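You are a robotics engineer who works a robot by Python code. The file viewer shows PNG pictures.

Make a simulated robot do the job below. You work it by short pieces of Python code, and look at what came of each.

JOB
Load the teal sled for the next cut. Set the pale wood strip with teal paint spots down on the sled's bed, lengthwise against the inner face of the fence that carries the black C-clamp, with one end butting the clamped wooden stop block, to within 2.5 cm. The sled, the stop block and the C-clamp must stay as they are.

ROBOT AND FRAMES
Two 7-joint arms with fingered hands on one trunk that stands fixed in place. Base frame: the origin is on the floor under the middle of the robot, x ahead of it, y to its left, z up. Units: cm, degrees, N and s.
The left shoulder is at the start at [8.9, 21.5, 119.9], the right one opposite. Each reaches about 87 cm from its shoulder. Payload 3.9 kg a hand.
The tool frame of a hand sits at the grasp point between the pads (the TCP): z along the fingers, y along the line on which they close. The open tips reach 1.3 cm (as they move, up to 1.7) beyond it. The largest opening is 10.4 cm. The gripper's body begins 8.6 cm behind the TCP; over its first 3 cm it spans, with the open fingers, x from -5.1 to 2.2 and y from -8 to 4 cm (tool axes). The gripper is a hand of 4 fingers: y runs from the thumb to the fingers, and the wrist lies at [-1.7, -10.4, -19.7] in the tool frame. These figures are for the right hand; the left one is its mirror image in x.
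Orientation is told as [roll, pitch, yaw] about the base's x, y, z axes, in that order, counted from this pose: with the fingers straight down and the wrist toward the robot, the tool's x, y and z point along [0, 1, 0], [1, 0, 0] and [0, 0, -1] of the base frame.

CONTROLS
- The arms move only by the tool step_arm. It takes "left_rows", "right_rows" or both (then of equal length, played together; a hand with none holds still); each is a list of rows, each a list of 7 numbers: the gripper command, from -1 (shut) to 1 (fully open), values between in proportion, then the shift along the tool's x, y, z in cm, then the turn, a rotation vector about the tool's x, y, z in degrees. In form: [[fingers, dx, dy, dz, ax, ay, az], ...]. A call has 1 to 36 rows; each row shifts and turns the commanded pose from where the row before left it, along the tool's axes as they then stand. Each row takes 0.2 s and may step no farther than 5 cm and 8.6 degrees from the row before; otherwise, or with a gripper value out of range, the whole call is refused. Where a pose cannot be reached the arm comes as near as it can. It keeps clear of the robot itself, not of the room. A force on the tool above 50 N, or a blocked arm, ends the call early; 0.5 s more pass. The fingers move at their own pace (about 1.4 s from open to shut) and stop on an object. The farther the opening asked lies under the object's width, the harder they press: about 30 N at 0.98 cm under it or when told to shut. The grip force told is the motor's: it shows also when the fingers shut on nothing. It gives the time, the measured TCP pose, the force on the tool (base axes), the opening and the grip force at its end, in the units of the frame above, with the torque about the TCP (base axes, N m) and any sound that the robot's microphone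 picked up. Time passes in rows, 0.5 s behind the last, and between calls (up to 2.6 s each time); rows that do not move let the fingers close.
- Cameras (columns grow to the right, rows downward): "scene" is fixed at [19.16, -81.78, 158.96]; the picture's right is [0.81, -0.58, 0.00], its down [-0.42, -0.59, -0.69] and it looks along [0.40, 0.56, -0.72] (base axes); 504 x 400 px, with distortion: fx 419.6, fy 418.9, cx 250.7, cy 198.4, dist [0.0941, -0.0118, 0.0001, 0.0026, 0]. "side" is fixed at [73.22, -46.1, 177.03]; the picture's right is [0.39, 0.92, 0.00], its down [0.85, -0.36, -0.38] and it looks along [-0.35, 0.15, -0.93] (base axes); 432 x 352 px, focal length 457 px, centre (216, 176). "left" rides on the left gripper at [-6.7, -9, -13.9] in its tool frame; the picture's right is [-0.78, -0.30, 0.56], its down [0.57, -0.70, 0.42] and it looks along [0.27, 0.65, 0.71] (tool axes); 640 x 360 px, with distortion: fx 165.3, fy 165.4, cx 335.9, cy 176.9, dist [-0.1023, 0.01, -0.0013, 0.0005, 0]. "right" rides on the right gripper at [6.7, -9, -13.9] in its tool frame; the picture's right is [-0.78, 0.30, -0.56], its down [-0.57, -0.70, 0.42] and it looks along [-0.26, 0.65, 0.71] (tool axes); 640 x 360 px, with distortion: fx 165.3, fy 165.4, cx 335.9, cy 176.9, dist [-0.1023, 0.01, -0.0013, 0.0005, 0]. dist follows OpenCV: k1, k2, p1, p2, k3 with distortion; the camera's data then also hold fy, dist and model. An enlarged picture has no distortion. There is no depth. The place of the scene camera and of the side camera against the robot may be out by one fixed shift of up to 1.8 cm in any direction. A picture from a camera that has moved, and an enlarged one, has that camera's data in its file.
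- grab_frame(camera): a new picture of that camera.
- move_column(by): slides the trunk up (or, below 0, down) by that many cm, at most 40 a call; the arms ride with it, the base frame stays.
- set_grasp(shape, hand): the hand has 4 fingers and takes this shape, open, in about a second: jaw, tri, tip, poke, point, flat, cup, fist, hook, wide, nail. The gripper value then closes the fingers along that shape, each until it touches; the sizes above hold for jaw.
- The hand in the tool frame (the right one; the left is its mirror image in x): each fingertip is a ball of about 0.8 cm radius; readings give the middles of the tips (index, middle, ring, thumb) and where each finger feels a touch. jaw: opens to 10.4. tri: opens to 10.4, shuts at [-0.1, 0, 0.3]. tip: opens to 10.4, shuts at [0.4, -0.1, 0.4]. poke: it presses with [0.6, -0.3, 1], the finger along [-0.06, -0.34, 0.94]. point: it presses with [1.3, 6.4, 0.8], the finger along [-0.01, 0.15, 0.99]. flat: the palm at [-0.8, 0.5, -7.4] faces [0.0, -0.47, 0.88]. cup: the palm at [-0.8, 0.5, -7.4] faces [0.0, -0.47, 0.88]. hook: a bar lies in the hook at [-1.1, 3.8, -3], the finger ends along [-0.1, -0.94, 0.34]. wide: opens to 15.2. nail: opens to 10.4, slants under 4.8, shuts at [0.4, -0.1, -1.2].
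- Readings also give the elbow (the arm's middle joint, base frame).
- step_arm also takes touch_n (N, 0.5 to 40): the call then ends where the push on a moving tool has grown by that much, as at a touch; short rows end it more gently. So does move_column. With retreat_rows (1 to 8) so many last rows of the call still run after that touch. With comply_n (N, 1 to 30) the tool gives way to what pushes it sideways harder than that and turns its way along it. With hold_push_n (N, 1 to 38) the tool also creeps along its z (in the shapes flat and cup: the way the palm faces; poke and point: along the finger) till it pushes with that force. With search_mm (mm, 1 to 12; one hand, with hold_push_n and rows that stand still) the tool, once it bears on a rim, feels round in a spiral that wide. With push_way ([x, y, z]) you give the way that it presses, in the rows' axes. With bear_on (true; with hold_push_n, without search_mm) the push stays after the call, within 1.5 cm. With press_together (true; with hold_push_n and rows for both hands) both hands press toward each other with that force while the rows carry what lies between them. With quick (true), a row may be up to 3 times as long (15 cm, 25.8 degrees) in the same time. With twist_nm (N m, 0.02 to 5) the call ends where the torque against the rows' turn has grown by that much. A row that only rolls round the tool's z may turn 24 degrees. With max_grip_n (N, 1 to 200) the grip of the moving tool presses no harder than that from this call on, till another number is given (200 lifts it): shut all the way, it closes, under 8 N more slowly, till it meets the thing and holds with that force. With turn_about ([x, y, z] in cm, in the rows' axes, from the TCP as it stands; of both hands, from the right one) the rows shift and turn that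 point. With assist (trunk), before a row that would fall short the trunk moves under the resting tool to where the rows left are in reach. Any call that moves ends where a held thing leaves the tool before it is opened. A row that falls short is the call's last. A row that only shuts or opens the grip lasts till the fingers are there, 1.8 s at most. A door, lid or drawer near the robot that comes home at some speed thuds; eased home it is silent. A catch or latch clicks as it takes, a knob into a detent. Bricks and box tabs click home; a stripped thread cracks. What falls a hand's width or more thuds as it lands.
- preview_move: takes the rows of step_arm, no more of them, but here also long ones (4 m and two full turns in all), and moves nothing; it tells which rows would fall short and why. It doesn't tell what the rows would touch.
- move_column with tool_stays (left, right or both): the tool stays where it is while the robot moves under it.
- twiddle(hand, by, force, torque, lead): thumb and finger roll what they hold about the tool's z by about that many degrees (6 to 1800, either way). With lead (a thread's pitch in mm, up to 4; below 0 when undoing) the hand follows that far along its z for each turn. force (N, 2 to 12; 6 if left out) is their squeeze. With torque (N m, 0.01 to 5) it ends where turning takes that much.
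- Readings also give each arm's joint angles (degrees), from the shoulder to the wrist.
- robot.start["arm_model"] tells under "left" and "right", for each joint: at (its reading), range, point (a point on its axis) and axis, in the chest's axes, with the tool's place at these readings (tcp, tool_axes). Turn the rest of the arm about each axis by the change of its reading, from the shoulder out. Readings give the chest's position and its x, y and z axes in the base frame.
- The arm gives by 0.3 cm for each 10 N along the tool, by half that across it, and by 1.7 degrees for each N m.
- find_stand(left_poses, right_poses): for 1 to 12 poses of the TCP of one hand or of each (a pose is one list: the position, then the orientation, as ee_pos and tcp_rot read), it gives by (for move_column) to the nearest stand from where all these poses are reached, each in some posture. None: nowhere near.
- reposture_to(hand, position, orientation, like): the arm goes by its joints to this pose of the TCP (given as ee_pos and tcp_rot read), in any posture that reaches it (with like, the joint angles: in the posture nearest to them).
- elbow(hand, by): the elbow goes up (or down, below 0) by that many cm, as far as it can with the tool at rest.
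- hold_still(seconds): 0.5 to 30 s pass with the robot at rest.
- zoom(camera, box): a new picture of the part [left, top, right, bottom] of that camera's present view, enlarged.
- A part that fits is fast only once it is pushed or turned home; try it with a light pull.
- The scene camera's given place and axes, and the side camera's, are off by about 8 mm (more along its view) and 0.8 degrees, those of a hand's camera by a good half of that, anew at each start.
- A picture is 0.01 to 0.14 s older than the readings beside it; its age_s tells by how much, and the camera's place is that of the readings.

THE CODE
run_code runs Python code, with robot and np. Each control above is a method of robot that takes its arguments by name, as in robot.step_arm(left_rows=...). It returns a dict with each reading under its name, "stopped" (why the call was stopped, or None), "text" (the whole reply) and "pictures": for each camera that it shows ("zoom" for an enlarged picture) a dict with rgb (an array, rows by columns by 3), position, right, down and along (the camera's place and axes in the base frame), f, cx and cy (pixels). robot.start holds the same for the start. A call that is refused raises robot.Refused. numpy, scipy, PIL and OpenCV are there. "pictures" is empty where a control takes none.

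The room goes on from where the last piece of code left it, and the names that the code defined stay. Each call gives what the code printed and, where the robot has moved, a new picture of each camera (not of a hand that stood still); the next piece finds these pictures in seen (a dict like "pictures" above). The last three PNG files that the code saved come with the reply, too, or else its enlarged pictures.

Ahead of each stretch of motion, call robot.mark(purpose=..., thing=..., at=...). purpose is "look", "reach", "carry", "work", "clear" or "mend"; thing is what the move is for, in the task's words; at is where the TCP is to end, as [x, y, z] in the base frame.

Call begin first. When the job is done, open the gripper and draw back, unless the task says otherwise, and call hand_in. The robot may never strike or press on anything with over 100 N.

Request:
begin()

```text
The code runs in /workdir/runs/start0.
t: 0.0
left_ee_pos: [53.4, -10.59, 120.01]
left_tcp_rot: [-0.1, 0.0, 0.0]
left_wrist_force: [0.0, 1.0, 0.8]
left_ft_torque: [0.01, -0.04, -0.01]
left_width: 10.38
left_finger_force: 0.0
left_shape: jaw
left_fingertips: [[-1.28, 5.86, 0.31], [1.09, 6.11, 0.47], [3.54, 6.03, -0.07], [0.0, -6.01, 0.06]]
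left_joint angles: [110.3, 33.6, -64.7, 77.5, -103.9, 93.7, -113.7]
left_elbow: [35.15, 23.84, 132.29]
right_ee_pos: [35.21, -46.6, 106.98]
right_tcp_rot: [0.0, -0.1, 0.1]
right_wrist_force: [0.2, -0.3, 1.1]
right_ft_torque: [0.0, 0.02, 0.03]
right_width: 10.34
right_finger_force: 0.0
right_shape: jaw
right_fingertips: [[1.18, 5.93, 0.28], [-1.1, 5.99, 0.39], [-3.47, 5.98, 0.05], [-0.04, -5.88, 0.07]]
right_joint angles: [-24.8, 53.1, 56.9, 139.3, 77.5, -95.9, 12.2]
right_elbow: [-1.66, -46.19, 103.34]
trunk travel left (down, up): [-62.5, 31.5]
chest position: [-0.02, -0.03, 117.06]
chest axes: [[1.0, 0.0002, -0.0001], [-0.0002, 1.0, 0.0002], [0.0001, -0.0002, 1.0]]
at 0 s; pictures: scene, right, left, side
```

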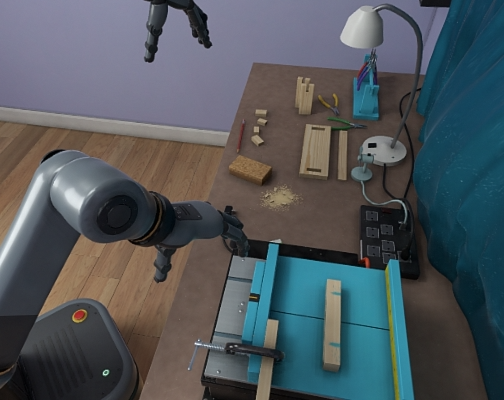

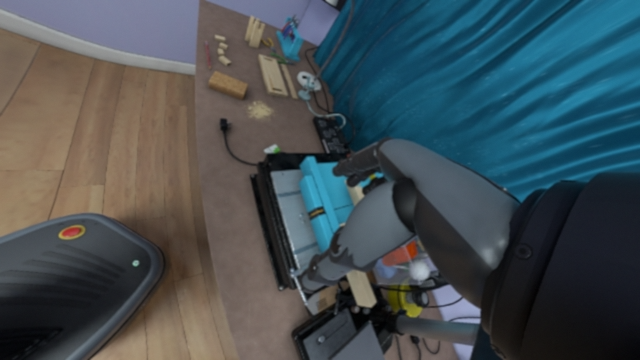

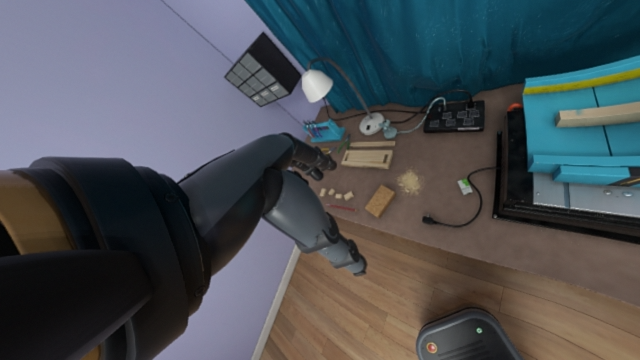

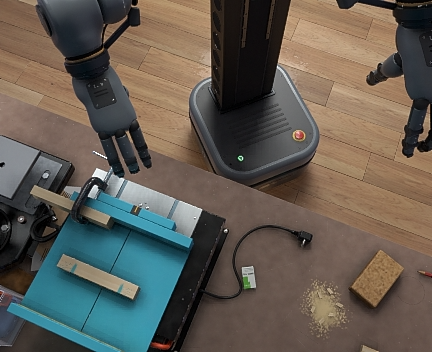

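```python
from PIL import Image
import cv2, json
def save(p,name,scale=1):
    im=Image.fromarray(np.asarray(p['rgb']).astype(np.uint8))
    if scale!=1: im=im.resize((im.width*scale,im.height*scale),Image.LANCZOS)
    im.save(name)
print(robot.start.keys())
for k,p in robot.start['pictures'].items():
    print(k,{a:(b if a!='rgb' else b.shape) for a,b in p.items()})
z1=robot.zoom(camera='scene',box=[180,230,440,400])['pictures']['zoom']
z2=robot.zoom(camera='side',box=[0,140,240,352])['pictures']['zoom']
z3=robot.zoom(camera='left',box=[480,40,640,260])['pictures']['zoom']
for p in (z1,z2,z3): print({a:(b if a!='rgb' else b.shape) for a,b in p.items()})
save(z1,'z1.png');save(z2,'z2.png');save(z3,'z3.png')
print(robot.start['arm_model'])
```

```text
dict_keys(['stopped', 'text', 't', 'left_ee_pos', 'left_tcp_rot', 'left_wrist_force', 'left_ft_torque', 'left_width', 'left_finger_force', 'left_shape', 'left_fingertips', 'left_joint angles', 'left_elbow', 'right_ee_pos', 'right_tcp_rot', 'right_wrist_force', 'right_ft_torque', 'right_width', 'right_finger_force', 'right_shape', 'right_fingertips', 'right_joint angles', 'right_elbow', 'trunk travel left (down, up)', 'chest position', 'chest axes', 'pictures', 'arm_model'])
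scene {'position': array([ 19.16, -81.78, 158.96]), 'right': array([ 0.8147, -0.5799,  0.    ]), 'down': array([-0.4189, -0.5886, -0.6914]), 'along': array([ 0.4009,  0.5633, -0.7224]), 'f': 419.6, 'cx': 250.7, 'cy': 198.4, 'fy': 418.9, 'dist': array([ 0.0941, -0.0118,  0.0001,  0.0026,  0.    ]), 'model': 'radial', 'age_s': 0.053, 'rgb': (400, 504, 3)}
right {'position': array([ 26.29, -39.85, 120.89]), 'right': array([ 0.2971, -0.7757,  0.5568]), 'down': array([-0.7013, -0.573 , -0.4241]), 'along': array([ 0.648 , -0.2645, -0.7142]), 'f': 165.3, 'cx': 335.9, 'cy': 176.9, 'fy': 165.4, 'dist': array([-0.1023,  0.01  , -0.0013,  0.0005,  0.    ]), 'model': 'radial', 'age_s': 0.024, 'rgb': (360, 640, 3)}
left {'position': array([ 44.43, -17.27, 133.95]), 'right': array([-0.2953, -0.7766, -0.5565]), 'down': array([-0.7022,  0.5715, -0.4247]), 'along': array([ 0.6478,  0.2653, -0.7141]), 'f': 165.3, 'cx': 335.9, 'cy': 176.9, 'fy': 165.4, 'dist': array([-0.1023,  0.01  , -0.0013,  0.0005,  0.    ]), 'model': 'radial', 'age_s': 0.035, 'rgb': (360, 640, 3)}
side {'position': array([ 73.22, -46.1 , 177.03]), 'right': array([0.3903, 0.9207, 0.    ]), 'down': array([ 0.8535, -0.3619, -0.375 ]), 'along': array([-0.3453,  0.1464, -0.927 ]), 'f': 457.0, 'cx': 216.0, 'cy': 176.0, 'age_s': 0.06, 'rgb': (352, 432, 3)}
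{'position': array([ 19.16, -81.78, 158.96]), 'right': array([ 0.8147, -0.5799,  0.    ]), 'down': array([-0.4189, -0.5886, -0.6914]), 'along': array([ 0.4009,  0.5633, -0.7224]), 'f': 826.7, 'cx': 139.0, 'cy': 1.3, 'age_s': 0.053, 'rgb': (396, 504, 3)}
{'position': array([ 73.22, -46.1 , 177.03]), 'right': array([0.3903, 0.9207, 0.    ]), 'down': array([ 0.8535, -0.3619, -0.375 ]), 'along': array([-0.3453,  0.1464, -0.927 ]), 'f': 758.8, 'cx': 358.6, 'cy': 59.8, 'age_s': 0.06, 'rgb': (352, 432, 3)}
{'position': array([ 44.43, -17.27, 133.95]), 'right': array([-0.2953, -0.7766, -0.5565]), 'down': array([-0.7022,  0.5715, -0.4247]), 'along': array([ 0.6478,  0.2653, -0.7141]), 'f': 201.7, 'cx': 85.7, 'cy': 221.8, 'age_s': 0.035, 'rgb': (358, 640, 3)}
{'left': {'at': [110.34, 33.56, -64.67, 77.52, -103.93, 93.69, -113.74], 'range': [[-66.0, 170.0], [-23.0, 147.0], [-147.0, 147.0], [2.0, 144.0], [-164.0, 164.0], [-115.0, 115.0], [-172.0, 172.0]], 'point': [[6.98, 15.37, 0.01], [8.91, 21.51, 2.65], [16.71, 22.99, 6.14], [35.19, 23.54, 14.9], [40.83, 14.71, 19.14], [42.88, -8.94, 22.55], [46.19, -8.94, 18.16]], 'axis': [[0.0, -0.9554, -0.2954], [-0.3477, -0.2769, 0.8958], [-0.8996, -0.1707, -0.402], [0.4273, -0.1542, -0.8908], [-0.2824, 0.9133, -0.2936], [0.7307, 0.4031, 0.551], [-0.6021, 0.0001, 0.7984]], 'slides': [False, False, False, False, False, False, False], 'tcp': [53.33, -10.62, 2.9], 'tool_axes': [[-0.0004, 1.0, -0.0003], [1.0, 0.0004, 0.0003], [0.0003, -0.0003, -1.0]]}, 'right': {'at': [-24.76, 53.14, 56.91, 139.32, 77.52, -95.91, 12.16], 'range': [[-66.0, 170.0], [-23.0, 147.0], [-147.0, 147.0], [2.0, 144.0], [-164.0, 164.0], [-115.0, 115.0], [-172.0, 172.0]], 'point': [[6.98, -15.33, 0.01], [6.12, -22.23, 0.19], [3.18, -28.98, -4.39], [-1.59, -46.47, -13.88], [7.13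, -47.01, -6.7], [24.73, -48.16, 9.55], [28.04, -48.16, 5.16]], 'axis': [[0.0, -0.9553, 0.2957], [-0.9081, 0.1238, 0.4], [-0.339, -0.7782, -0.5287], [-0.6266, -0.2324, 0.7439], [0.7145, 0.2099, 0.6674], [0.1684, -0.9775, 0.1271], [0.6019, -0.0001, -0.7986]], 'slides': [False, False, False, False, False, False, False], 'tcp': [35.17, -46.49, -10.1], 'tool_axes': [[-0.0002, 1.0, -0.0003], [1.0, 0.0002, 0.0001], [0.0001, -0.0003, -1.0]]}}
at 0 s; pictures: z1.png, z2.png, z3.png
```

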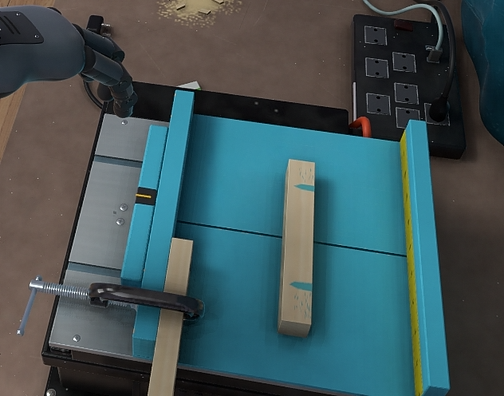

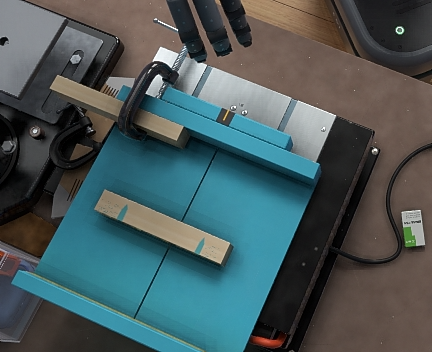

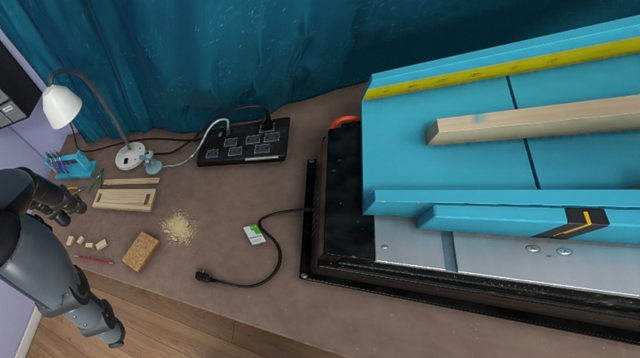

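```python
Z={}
def zoom(name,cam,box,scale=2):
    p=robot.zoom(camera=cam,box=box)['pictures']['zoom']
    Z[name]=p
    save(p,name+'.png',scale)
    print(name,{a:(b if a!='rgb' else b.shape) for a,b in p.items() if a in('f','cx','cy','rgb')})
    return p
zoom('sa','scene',[290,270,400,380])
zoom('sb','scene',[220,290,330,400])
zoom('sc','scene',[220,230,330,340])
```

```text
sa {'f': 1535.4, 'cx': -86.9, 'cy': -258.4, 'rgb': (396, 504, 3)}
sb {'f': 1551.6, 'cx': 163.5, 'cy': -336.3, 'rgb': (396, 504, 3)}
sc {'f': 1524.0, 'cx': 164.3, 'cy': -114.4, 'rgb': (396, 504, 3)}
at 0 s; pictures: sa.png, sb.png, sc.png
```

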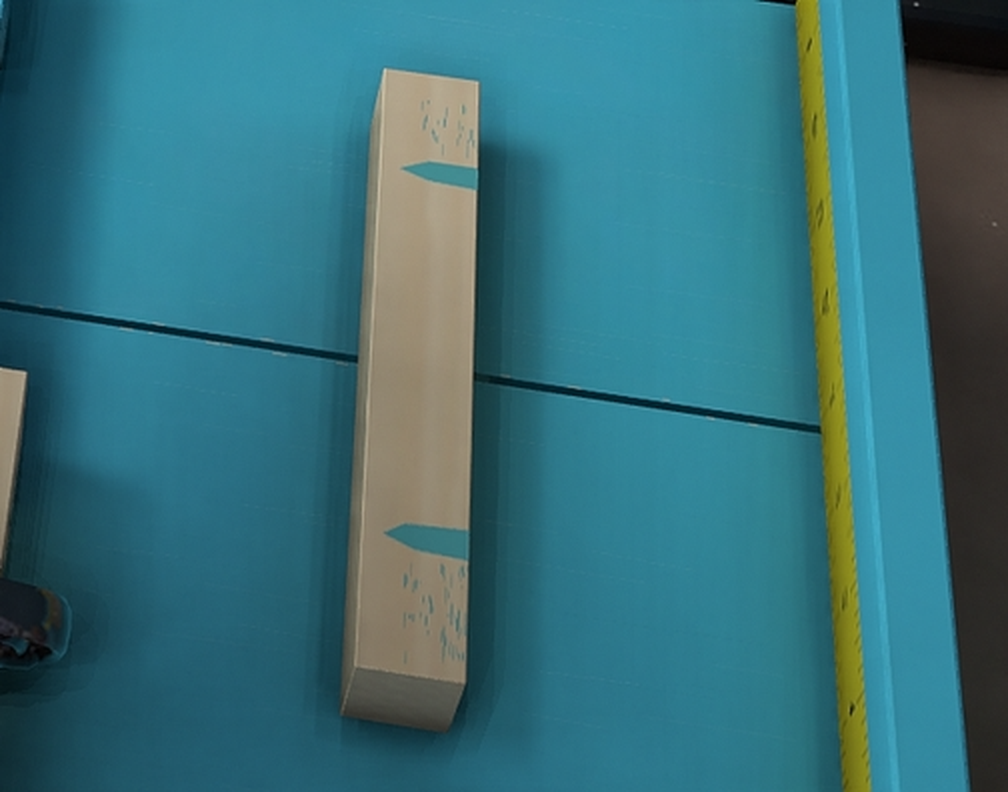

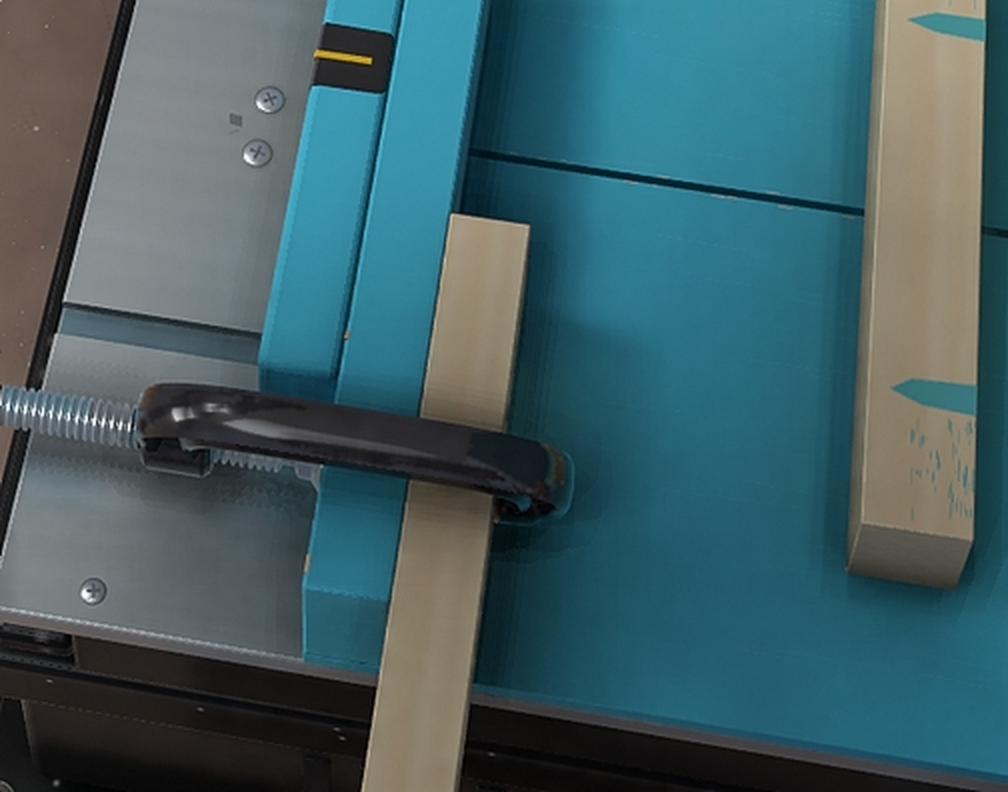

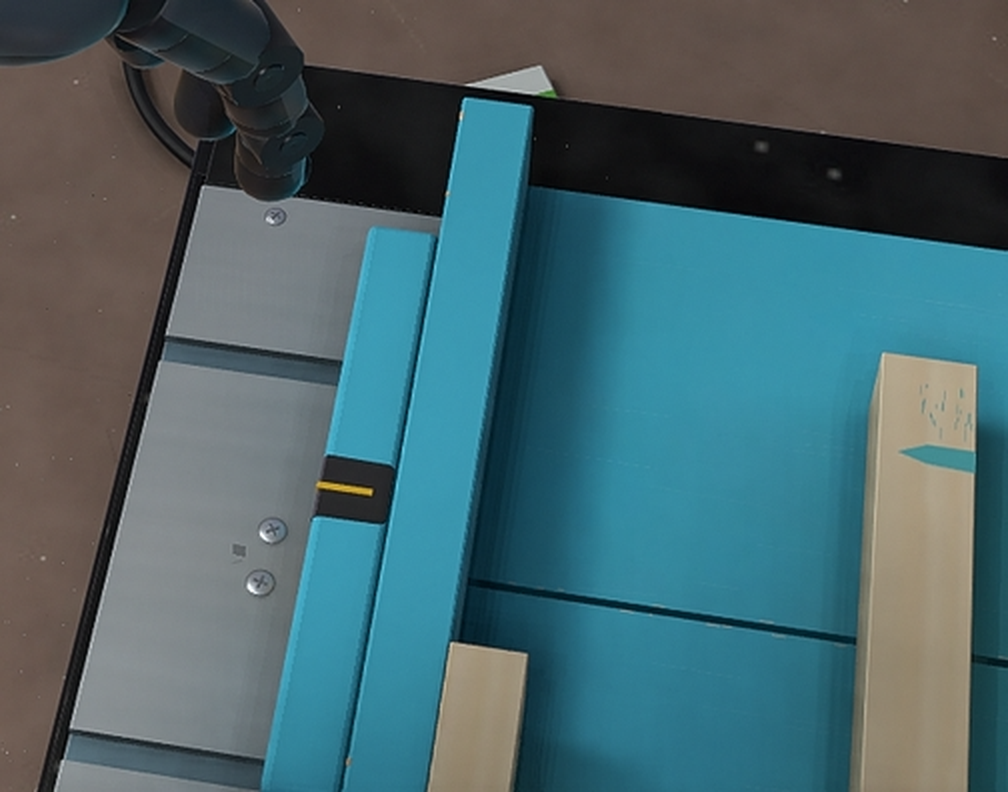

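```python
zoom('da','side',[45,235,155,320])
zoom('db','side',[20,160,130,245])
zoom('dc','side',[100,180,210,270])
```

```text
da {'f': 1794.8, 'cx': 671.6, 'cy': -222.6, 'rgb': (352, 432, 3)}
db {'f': 1794.8, 'cx': 769.7, 'cy': 71.9, 'rgb': (352, 432, 3)}
dc {'f': 1787.4, 'cx': 454.6, 'cy': -15.6, 'rgb': (352, 432, 3)}
at 0 s; pictures: da.png, db.png, dc.png
```

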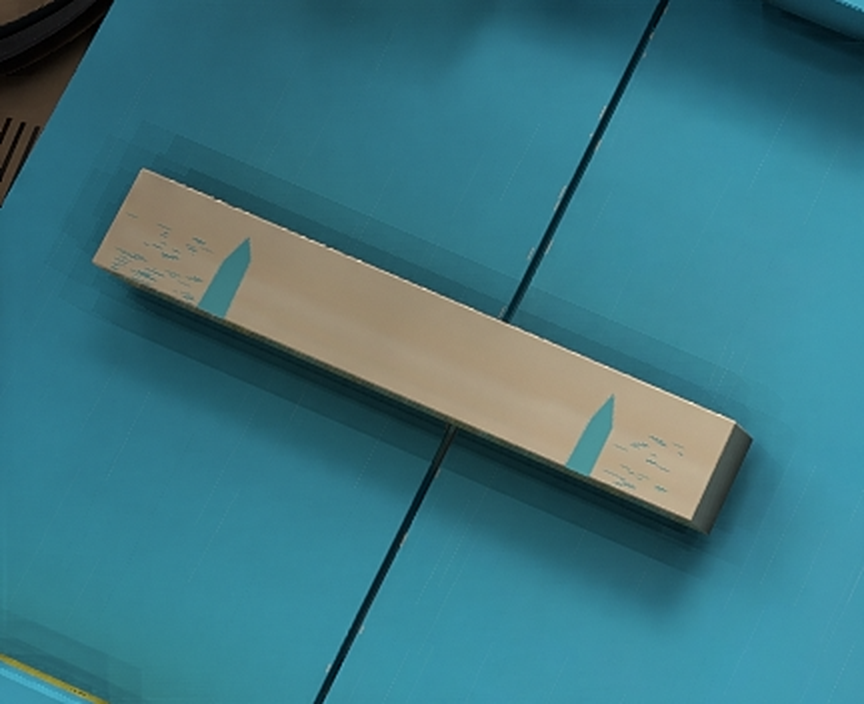

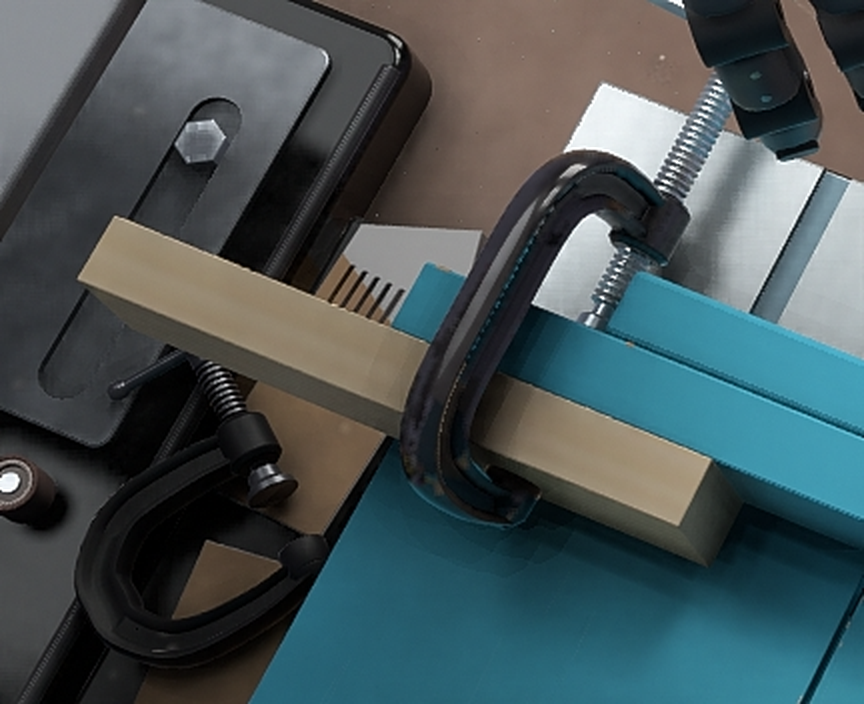

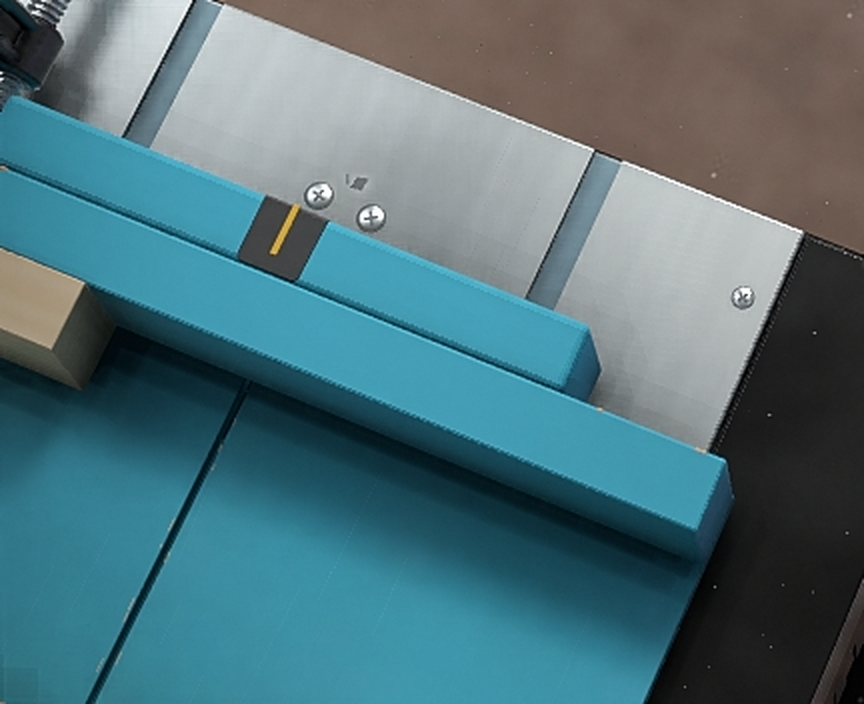

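```python
def ray(p,u,v,s=2):
    u=(u+0.5)/s-0.5; v=(v+0.5)/s-0.5
    if 'dist' in p and p.get('dist') is not None:
        K=np.array([[p['f'],0,p['cx']],[0,p.get('fy',p['f']),p['cy']],[0,0,1.]])
        xy=cv2.undistortPointsIter(np.array([[[u,v]]],float),K,np.array(p['dist'],float),None,None,(3,100,1e-9))[0,0]
        x,y=xy
    else:
        x=(u-p['cx'])/p['f']; y=(v-p['cy'])/p['f']
    d=x*np.array(p['right'])+y*np.array(p['down'])+np.array(p['along'])
    return np.array(p['position'],float),d/np.linalg.norm(d)
def tri(*rays):
    A=np.zeros((3,3));b=np.zeros(3)
    for o,d in rays:
        M=np.eye(3)-np.outer(d,d);A+=M;b+=M@o
    x=np.linalg.solve(A,b)
    return x,[np.linalg.norm((np.eye(3)-np.outer(d,d))@(x-o)) for o,d in rays]
def onz(r,z):
    o,d=r; return o+d*(z-o[2])/d[2]
pts={
'strip -y -x':[('sa',356,667),('da',143,168)],
'strip -y +x':[('sa',466,682),('da',93,262)],
'strip +y -x':[('sa',385,69),('da',736,422)],
'strip +y +x':[('sa',479,81),('da',692,520)],
'spot -y':[('sa',385,533),('da',248,237)],
'spot +y':[('sa',402,169),('da',613,394)],
'stop -x':[('sb',451,213),('db',711,458)],
'stop +x':[('sb',530,225),('db',679,527)],
'fence +y -x':[('sc',463,98),('dc',725,459)],
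'fence +y +x':[('sc',533,106),('dc',696,530)],
'fence -y -x':[('sb',303,588),('db',427,263)],
'screw1':[('sc',272,530),('dc',371,217)],
'screw2':[('sc',260,582),('dc',319,195)],
'screw3':[('sc',275,216),('dc',743,297)],
}
P={}
for k,v in pts.items():
    x,e=tri(*[ray(Z[n],a,b) for n,a,b in v]);P[k]=x
    print(k,x.round(2),np.round(e,2))
zoom('la','left',[520,55,640,215])
zoom('ra','right',[240,130,420,320])
```

```text
strip -y -x [ 44.9  -65.51  91.68] [0.21 0.21]
strip -y +x [ 46.63 -67.2   91.75] [0.19 0.19]
strip +y -x [ 56.08 -54.37  91.59] [0.17 0.17]
strip +y +x [ 57.78 -56.05  91.6 ] [0.16 0.16]
spot -y [ 47.5  -63.63  91.78] [0.19 0.19]
spot +y [ 54.37 -56.82  91.68] [0.18 0.18]
stop -x [ 41.65 -54.83  92.78] [0.18 0.18]
stop +x [ 42.99 -56.1   92.7 ] [0.18 0.18]
fence +y -x [ 51.82 -41.97  92.42] [0.16 0.16]
fence +y +x [ 53.19 -43.28  92.44] [0.19 0.19]
fence -y -x [ 33.92 -59.83  92.51] [0.19 0.19]
screw1 [ 41.26 -47.87  88.4 ] [0.19 0.19]
screw2 [ 40.17 -48.91  88.4 ] [0.19 0.19]
screw3 [ 47.   -39.75  88.3 ] [0.17 0.17]
la {'f': 275.4, 'cx': -117.0, 'cy': 270.7, 'rgb': (358, 640, 3)}
ra {'f': 277.2, 'cx': 332.5, 'cy': 82.0, 'rgb': (358, 640, 3)}
at 0 s; pictures: la.png, ra.png
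```

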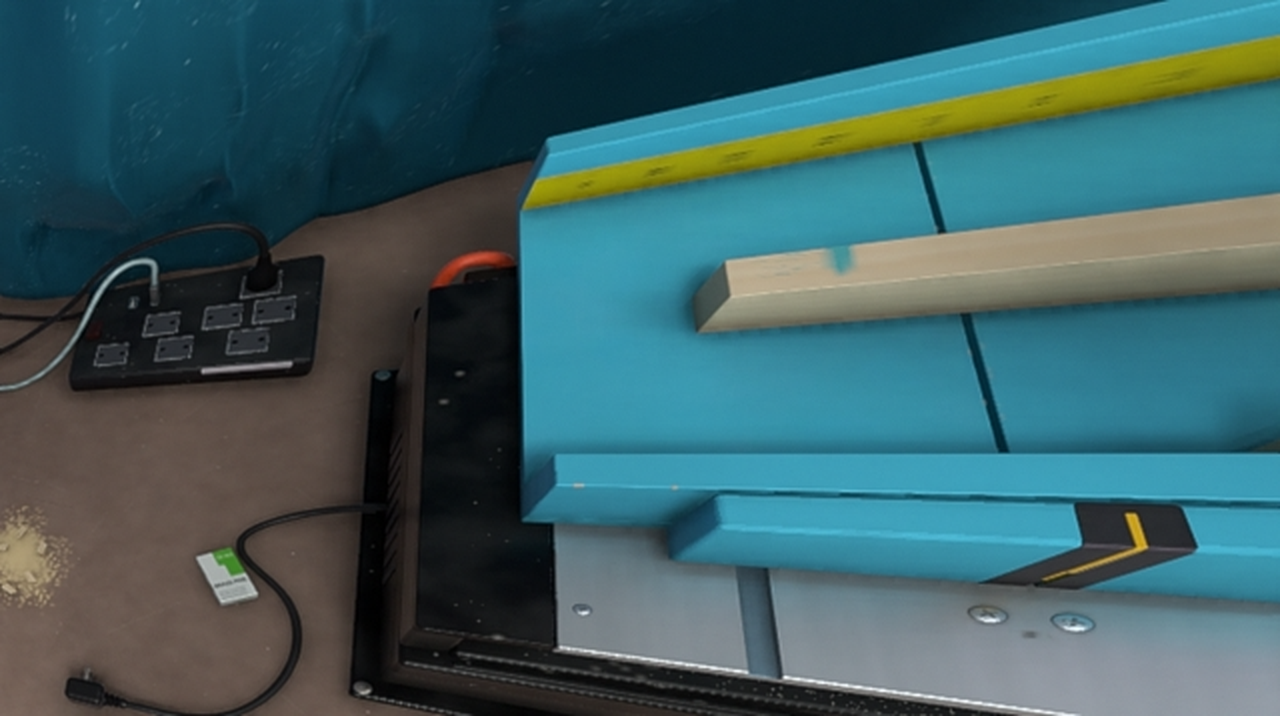

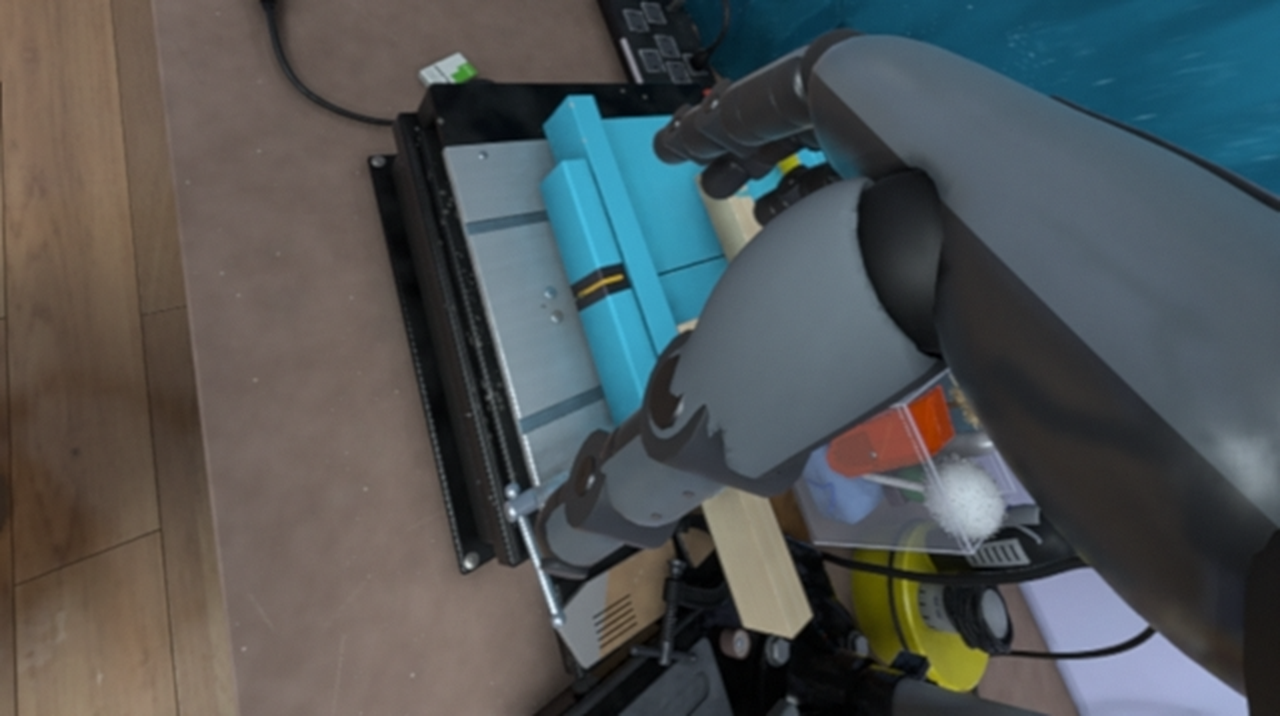

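```python
from scipy.optimize import least_squares
from scipy.spatial.transform import Rotation as R
pts['strip +y -x'].append(('la',731,294))
pts['strip +y +x'].append(('la',726,261))
pts['spot +y'].append(('la',843,274))
pts['fence +y -x']+= [('la',556,484),('ra',570,96)]
pts['fence +y +x']+= [('la',555,455),('ra',593,96)]
pts['screw1']+=[('la',987,613),('ra',549,293)]
pts['screw2']+=[('la',1072,622),('ra',556,317)]
pts['screw3']+=[('la',582,609),('ra',483,155)]
pts['tablecorner']=[('sc',202,186),('dc',803,232),('la',556,649),('ra',445,147)]
pts['stripbot +y -x']=[('da',753,439),('la',699,334)]
pts['stripbot +y +x']=[('da',709,534),('la',695,298)]
pts['stop end +x']=[('db',79,278),('ra',812,617)]
camof={'s':'scene','d':'side','l':'left','r':'right'}
def BA(pts,verbose=True):
    names=list(pts)
    X0=np.array([tri(*[ray(Z[n],a,b) for n,a,b in pts[k]])[0] for k in names])
    cams=['s','d','l','r']
    def camp(x,n):
        i=cams.index(n[0]);p=Z[n]
        t=x[6*i:6*i+3].copy();w=x[6*i+3:6*i+6]
        M=np.array([p['right'],p['down'],p['along']]).T
        pos=np.array(p['position'])+M@t
        if i<2: pos=pos+x[24:27]
        return pos,M@R.from_rotvec(np.radians(w)).as_matrix()
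    def res(x):
        r=[]
        X=x[27:].reshape(-1,3)
        for j,k in enumerate(names):
            for n,a,b in pts[k]:
                p=Z[n];pos,M=camp(x,n)
                q=M.T@(X[j]-pos)
                u=p['f']*q[0]/q[2]+p['cx'];v=p['f']*q[1]/q[2]+p['cy']
                r+=[(u-((a+.5)/2-.5))/0.8,(v-((b+.5)/2-.5))/0.8]
        for i in range(4):
            s=1 if i<2 else 0.55
            r+=list(x[6*i:6*i+3]/(np.array([.4,.4,.7])*s))+list(x[6*i+3:6*i+6]/(0.5*s))
        r+=list(x[24:27]/0.8)
        return np.array(r)
    s=least_squares(res,np.r_[np.zeros(27),X0.ravel()])
    X=s.x[27:].reshape(-1,3)
    C=np.linalg.inv(s.jac.T@s.jac);sd=np.sqrt(np.diag(C))[27:].reshape(-1,3)
    if verbose:
        print('cost',s.cost,s.x[:27].round(2))
        for j,k in enumerate(names):print(k,X[j].round(2),sd[j].round(2))
    return dict(zip(names,X)),s.x[:27],camp
P,cx_,camp=BA(pts)
```

```text
cost 13.356408084219034 [-0.11 -0.05  0.07  0.02  0.29  0.22 -0.13  0.11 -0.14 -0.27 -0.03  0.29
 -0.07  0.29 -0.36 -0.44 -0.02  0.15  0.2  -0.08  0.66  0.06  0.27  0.05
 -0.01 -0.22  0.07]
strip -y -x [ 45.09 -65.95  91.84] [0.28 0.36 0.41]
strip -y +x [ 46.81 -67.64  91.91] [0.29 0.37 0.41]
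strip +y -x [ 56.33 -54.89  91.78] [0.32 0.3  0.41]
strip +y +x [ 58.01 -56.56  91.76] [0.33 0.31 0.41]
spot -y [ 47.7  -64.08  91.94] [0.29 0.35 0.4 ]
spot +y [ 54.63 -57.3   91.8 ] [0.31 0.31 0.41]
stop -x [ 41.91 -55.27  92.95] [0.26 0.29 0.39]
stop +x [ 43.23 -56.54  92.87] [0.27 0.3  0.39]
fence +y -x [ 52.15 -42.49  92.62] [0.29 0.23 0.4 ]
fence +y +x [ 53.48 -43.79  92.61] [0.3  0.24 0.4 ]
fence -y -x [ 34.16 -60.23  92.69] [0.26 0.32 0.4 ]
screw1 [ 41.57 -48.32  88.56] [0.26 0.26 0.43]
screw2 [ 40.46 -49.36  88.57] [0.26 0.26 0.43]
screw3 [ 47.34 -40.25  88.48] [0.27 0.23 0.44]
tablecorner [ 46.3  -38.11  88.32] [0.27 0.22 0.44]
stripbot +y -x [ 56.28 -54.94  88.95] [0.32 0.3  0.45]
stripbot +y +x [ 57.99 -56.64  89.03] [0.33 0.31 0.45]
stop end +x [ 31.47 -68.15  93.42] [0.26 0.39 0.44]
at 0 s; pictures: none, as the robot has not moved
```

```python
def unit(v): v=np.array(v,float); return v/np.linalg.norm(v)
def cray(n,a,b,x=None):
    x=cx_ if x is None else x
    p=Z[n];pos,M=camp(x,n)
    d=M@np.array([((a+.5)/2-.5-p['cx'])/p['f'],((b+.5)/2-.5-p['cy'])/p['f'],1])
    return pos,unit(d)
def zbelow(top,r):
    return tri((np.array(top),np.array([0,0,1.])),r)
print(zbelow(P['strip -y -x'],cray('sa',341,714)))
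print(zbelow(P['strip -y +x'],cray('sa',449,732)))
print(zbelow(P['strip +y -x'],cray('da',753,439)))
print(zbelow(P['strip +y -x'],cray('la',699,334)))
print(zbelow(P['stop +x'],cray('db',707,567)))
print(zbelow(P['stop -x'],cray('db',742,503)))
print(zbelow(P['fence +y +x'],cray('dc',697,562)))
def frame(P):
    U=P['fence +y -x']-P['fence -y -x'];U[2]=0;U=unit(U);V=np.array([U[1],-U[0],0])
    O=P['stop -x'].copy();O[2]=0
    return O,U,V
O,U,V=frame(P)
def S(p): p=np.array(p,float); return np.array([(p-O)@U,(p-O)@V,p[2]])
def W(u,v,z): return O+u*U+v*V+np.array([0,0,z])
print('yaw',np.degrees(np.arctan2(V[1],V[0])))
for k in P: print(k,S(P[k]).round(2))
print('clamp top',S(tri(cray('sb',350,420),cray('db',480,290))[0]))
R0=np.array([[0,1,0],[1,0,0],[0,0,-1.]]).T
def Rm(rpy): return R.from_euler('xyz',rpy,degrees=True).as_matrix()@R0
def rpy(M): return R.from_matrix(M@R0.T).as_euler('xyz',degrees=True)
def g_of(w): return float(np.clip(w/10.4*2-1,-1,1))
def mkrows(p0,M0,traj):
    rows=[];p=np.array(p0,float);M=M0
    for (q,N,g) in traj:
        d=M.T@(q-p);w=R.from_matrix(M.T@N).as_rotvec(degrees=True)
        rows.append([float(g)]+[float(a) for a in d]+[float(a) for a in w]);p=q;M=N
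    return rows
def slerp(A,B,s): return A@R.from_rotvec(R.from_matrix(A.T@B).as_rotvec()*s).as_matrix()
def sm(s): return s*s*(3-2*s)
def bez(cp,s):
    cp=[np.array(c,float) for c in cp]
    while len(cp)>1: cp=[a*(1-s)+b*s for a,b in zip(cp[:-1],cp[1:])]
    return cp[0]
st=robot.start
p0=np.array(st['right_ee_pos']);M0=Rm(st['right_tcp_rot'])
sc=(P['strip -y -x']+P['strip -y +x']+P['strip +y -x']+P['strip +y +x'])/4
yaw=np.degrees(np.arctan2(V[1],V[0]))
M1=Rm([0,0,yaw])
pre=sc+0.6*U;pre[2]=97.5
n=11
traj=[(bez([p0,np.r_[pre[:2],105],pre],sm(i/n)),slerp(M0,M1,sm(i/n)),g_of(10.4+(6-10.4)*min(1,i/(n-2)))) for i in range(1,n+1)]
rows=mkrows(p0,M0,traj)
print(np.round(rows,2))
print(robot.preview_move(right_rows=rows)['text'])
```

```text
(array([ 45.09190669, -65.9530219 ,  89.24605895]), [np.float64(0.0007861407807365398), np.float64(0.0007861407807381694)])
(array([ 46.81970959, -67.6592687 ,  89.17844317]), [np.float64(0.016185746440575112), np.float64(0.016185746440584015)])
(array([ 56.33187711, -54.89707277,  89.10077739]), [np.float64(0.010826631324586672), np.float64(0.010826631324578102)])
(array([ 56.27213854, -54.90511658,  88.96632158]), [np.float64(0.05772601756606229), np.float64(0.05772601756605176)])
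(array([ 43.24692146, -56.58582758,  89.40098355]), [np.float64(0.04783966196154745), np.float64(0.04783966196153793)])
(array([ 41.9140535 , -55.29267972,  89.1141487 ]), [np.float64(0.027039868149708084), np.float64(0.027039868149719443)])
(array([ 53.47301846, -43.87108666,  89.31277224]), [np.float64(0.07741667678942817), np.float64(0.07741667678942762)])
yaw -45.397014556320926
strip -y -x [-5.24  9.84 91.84]
strip -y +x [-5.2  12.26 91.91]
strip +y -x [10.53  9.86 91.78]
strip +y +x [10.56 12.23 91.76]
spot -y [-2.06 10.35 91.94]
spot +y [ 7.63 10.38 91.8 ]
stop -x [ 0.    0.   92.95]
stop +x [5.000e-02 1.840e+00 9.287e+01]
fence +y -x [16.27 -1.91 92.62]
fence +y +x [ 1.630e+01 -4.000e-02  9.261e+01]
fence -y -x [-9.   -1.91 92.69]
screw1 [ 4.64 -5.18 88.56]
screw2 [ 3.12 -5.22 88.57]
screw3 [14.41 -6.87 88.48]
tablecorner [15.17 -9.13 88.32]
stripbot +y -x [10.47  9.86 88.95]
stripbot +y +x [10.48 12.27 89.03]
stop end +x [-16.48   1.85  93.42]
clamp top [-6.33226247 -1.29877945 95.24865318]
[[ 0.91 -0.66  0.77  0.1   0.   -0.    1.06]
 [ 0.81 -1.68  2.05  0.3   0.01 -0.    2.91]
 [ 0.72 -2.16  2.92  0.52  0.01 -0.    4.34]
 [ 0.62 -2.09  3.33  0.79  0.01 -0.    5.37]
 [ 0.53 -1.65  3.27  1.06  0.01 -0.01  5.98]
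 [ 0.44 -1.06  2.8   1.29  0.01 -0.01  6.19]
 [ 0.34 -0.53  2.05  1.44  0.01 -0.01  5.98]
 [ 0.25 -0.19  1.24  1.46  0.01 -0.    5.37]
 [ 0.15 -0.03  0.57  1.29  0.01 -0.    4.34]
 [ 0.15  0.    0.16  0.92  0.01 -0.    2.91]
 [ 0.15  0.    0.01  0.35  0.   -0.    1.06]]
every row is in reach
right fingertips at the last pose, as now bent (base frame): [[56.9, -64.1, 97.3], [55.3, -65.8, 97.2], [53.6, -67.4, 97.6], [47.7, -56.5, 97.5]]
at 0 s; pictures: scene, side
```

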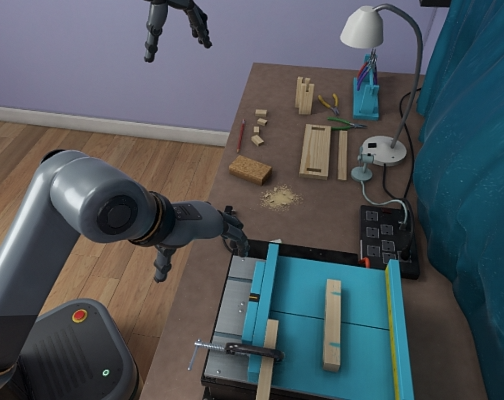

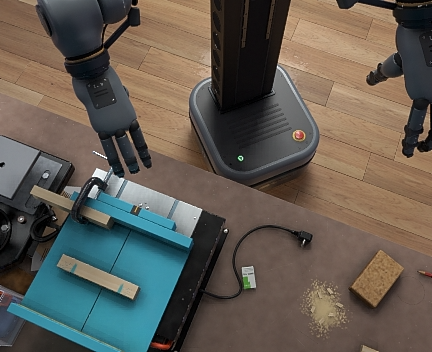

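```python
pre[2]=96.5
traj=[(bez([p0,np.r_[pre[:2],105],pre],sm(i/n)),slerp(M0,M1,sm(i/n)),g_of(10.4+(5.6-10.4)*min(1,i/(n-2)))) for i in range(1,n+1)]
rows=mkrows(p0,M0,traj)
gp=sc+0.6*U;gp[2]=91.2
robot.mark(purpose='reach',thing='pale wood strip with teal paint spots',at=[float(a) for a in gp.round(1)])
r=robot.step_arm(right_rows=rows)
cmd=(traj[-1][0],traj[-1][1])
print(r['text']); print(cmd[0],S(r['right_ee_pos']))
```

```text
t: 2.7
left_ee_pos: [53.42, -10.62, 119.99]
left_tcp_rot: [-0.1, 0.0, 0.0]
left_wrist_force: [-0.1, -0.4, -0.2]
left_ft_torque: [-0.04, 0.0, 0.01]
left_width: 10.38
left_finger_force: 0.1
left_shape: jaw
left_fingertips: [[-1.28, 5.86, 0.31], [1.09, 6.11, 0.47], [3.54, 6.03, -0.07], [0.0, -6.01, 0.06]]
left_joint angles: [110.4, 33.5, -64.6, 77.3, -103.9, 93.7, -113.9]
left_elbow: [35.04, 23.6, 131.99]
right_ee_pos: [51.94, -60.75, 96.45]
right_tcp_rot: [-0.2, 0.3, -45.7]
right_wrist_force: [-0.4, -0.3, 0.6]
right_ft_torque: [-0.01, 0.01, -0.01]
right_width: 5.54
right_finger_force: 0.0
right_shape: jaw
right_fingertips: [[1.11, 3.61, 0.44], [-1.09, 3.63, 0.38], [-3.25, 3.59, -0.03], [0.07, -3.6, 0.28]]
right_joint angles: [-0.9, 71.7, 8.2, 99.5, 44.0, -76.9, 52.8]
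right_elbow: [9.81, -49.99, 108.23]
right joints allow a turn about the tool's z of: [120.0, -110.0]
trunk travel left (down, up): [-62.5, 31.5]
chest position: [0.05, 0.12, 117.02]
chest axes: [[1.0, 0.0, -0.0002], [0.0, 1.0, 0.0002], [0.0002, -0.0002, 1.0]]
[ 51.98833523 -60.84101916  96.5       ] [ 3.29322217 10.94934698 96.45      ]
at 3 s; pictures: scene, right, side
```

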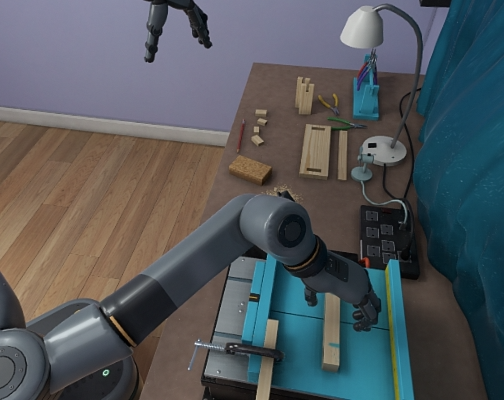

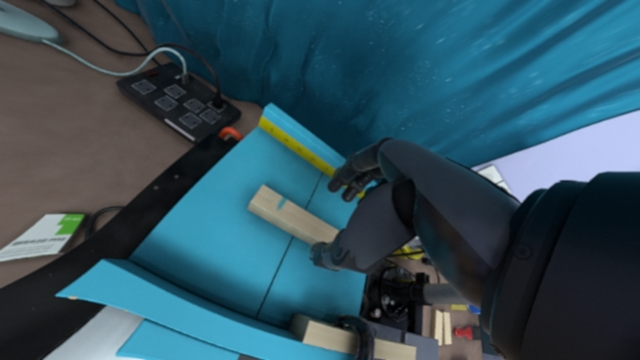

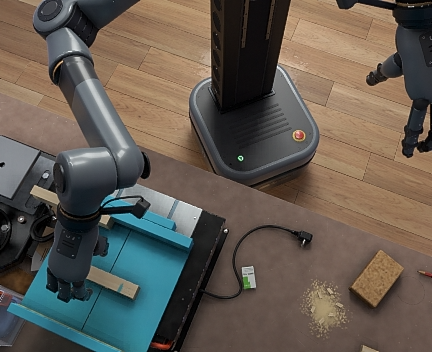

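```python
zoom('rb','right',[230,160,350,280])
zoom('rc','right',[40,240,330,360])
zoom('sd','scene',[280,250,400,380])
```

```text
rb {'f': 451.0, 'cx': 459.2, 'cy': 47.9, 'rgb': (358, 640, 3)}
rc {'f': 269.6, 'cx': 649.7, 'cy': -56.5, 'rgb': (358, 640, 3)}
sd {'f': 1298.0, 'cx': -19.6, 'cy': -157.6, 'rgb': (396, 504, 3)}
at 3 s; pictures: rb.png, rc.png, sd.png
```

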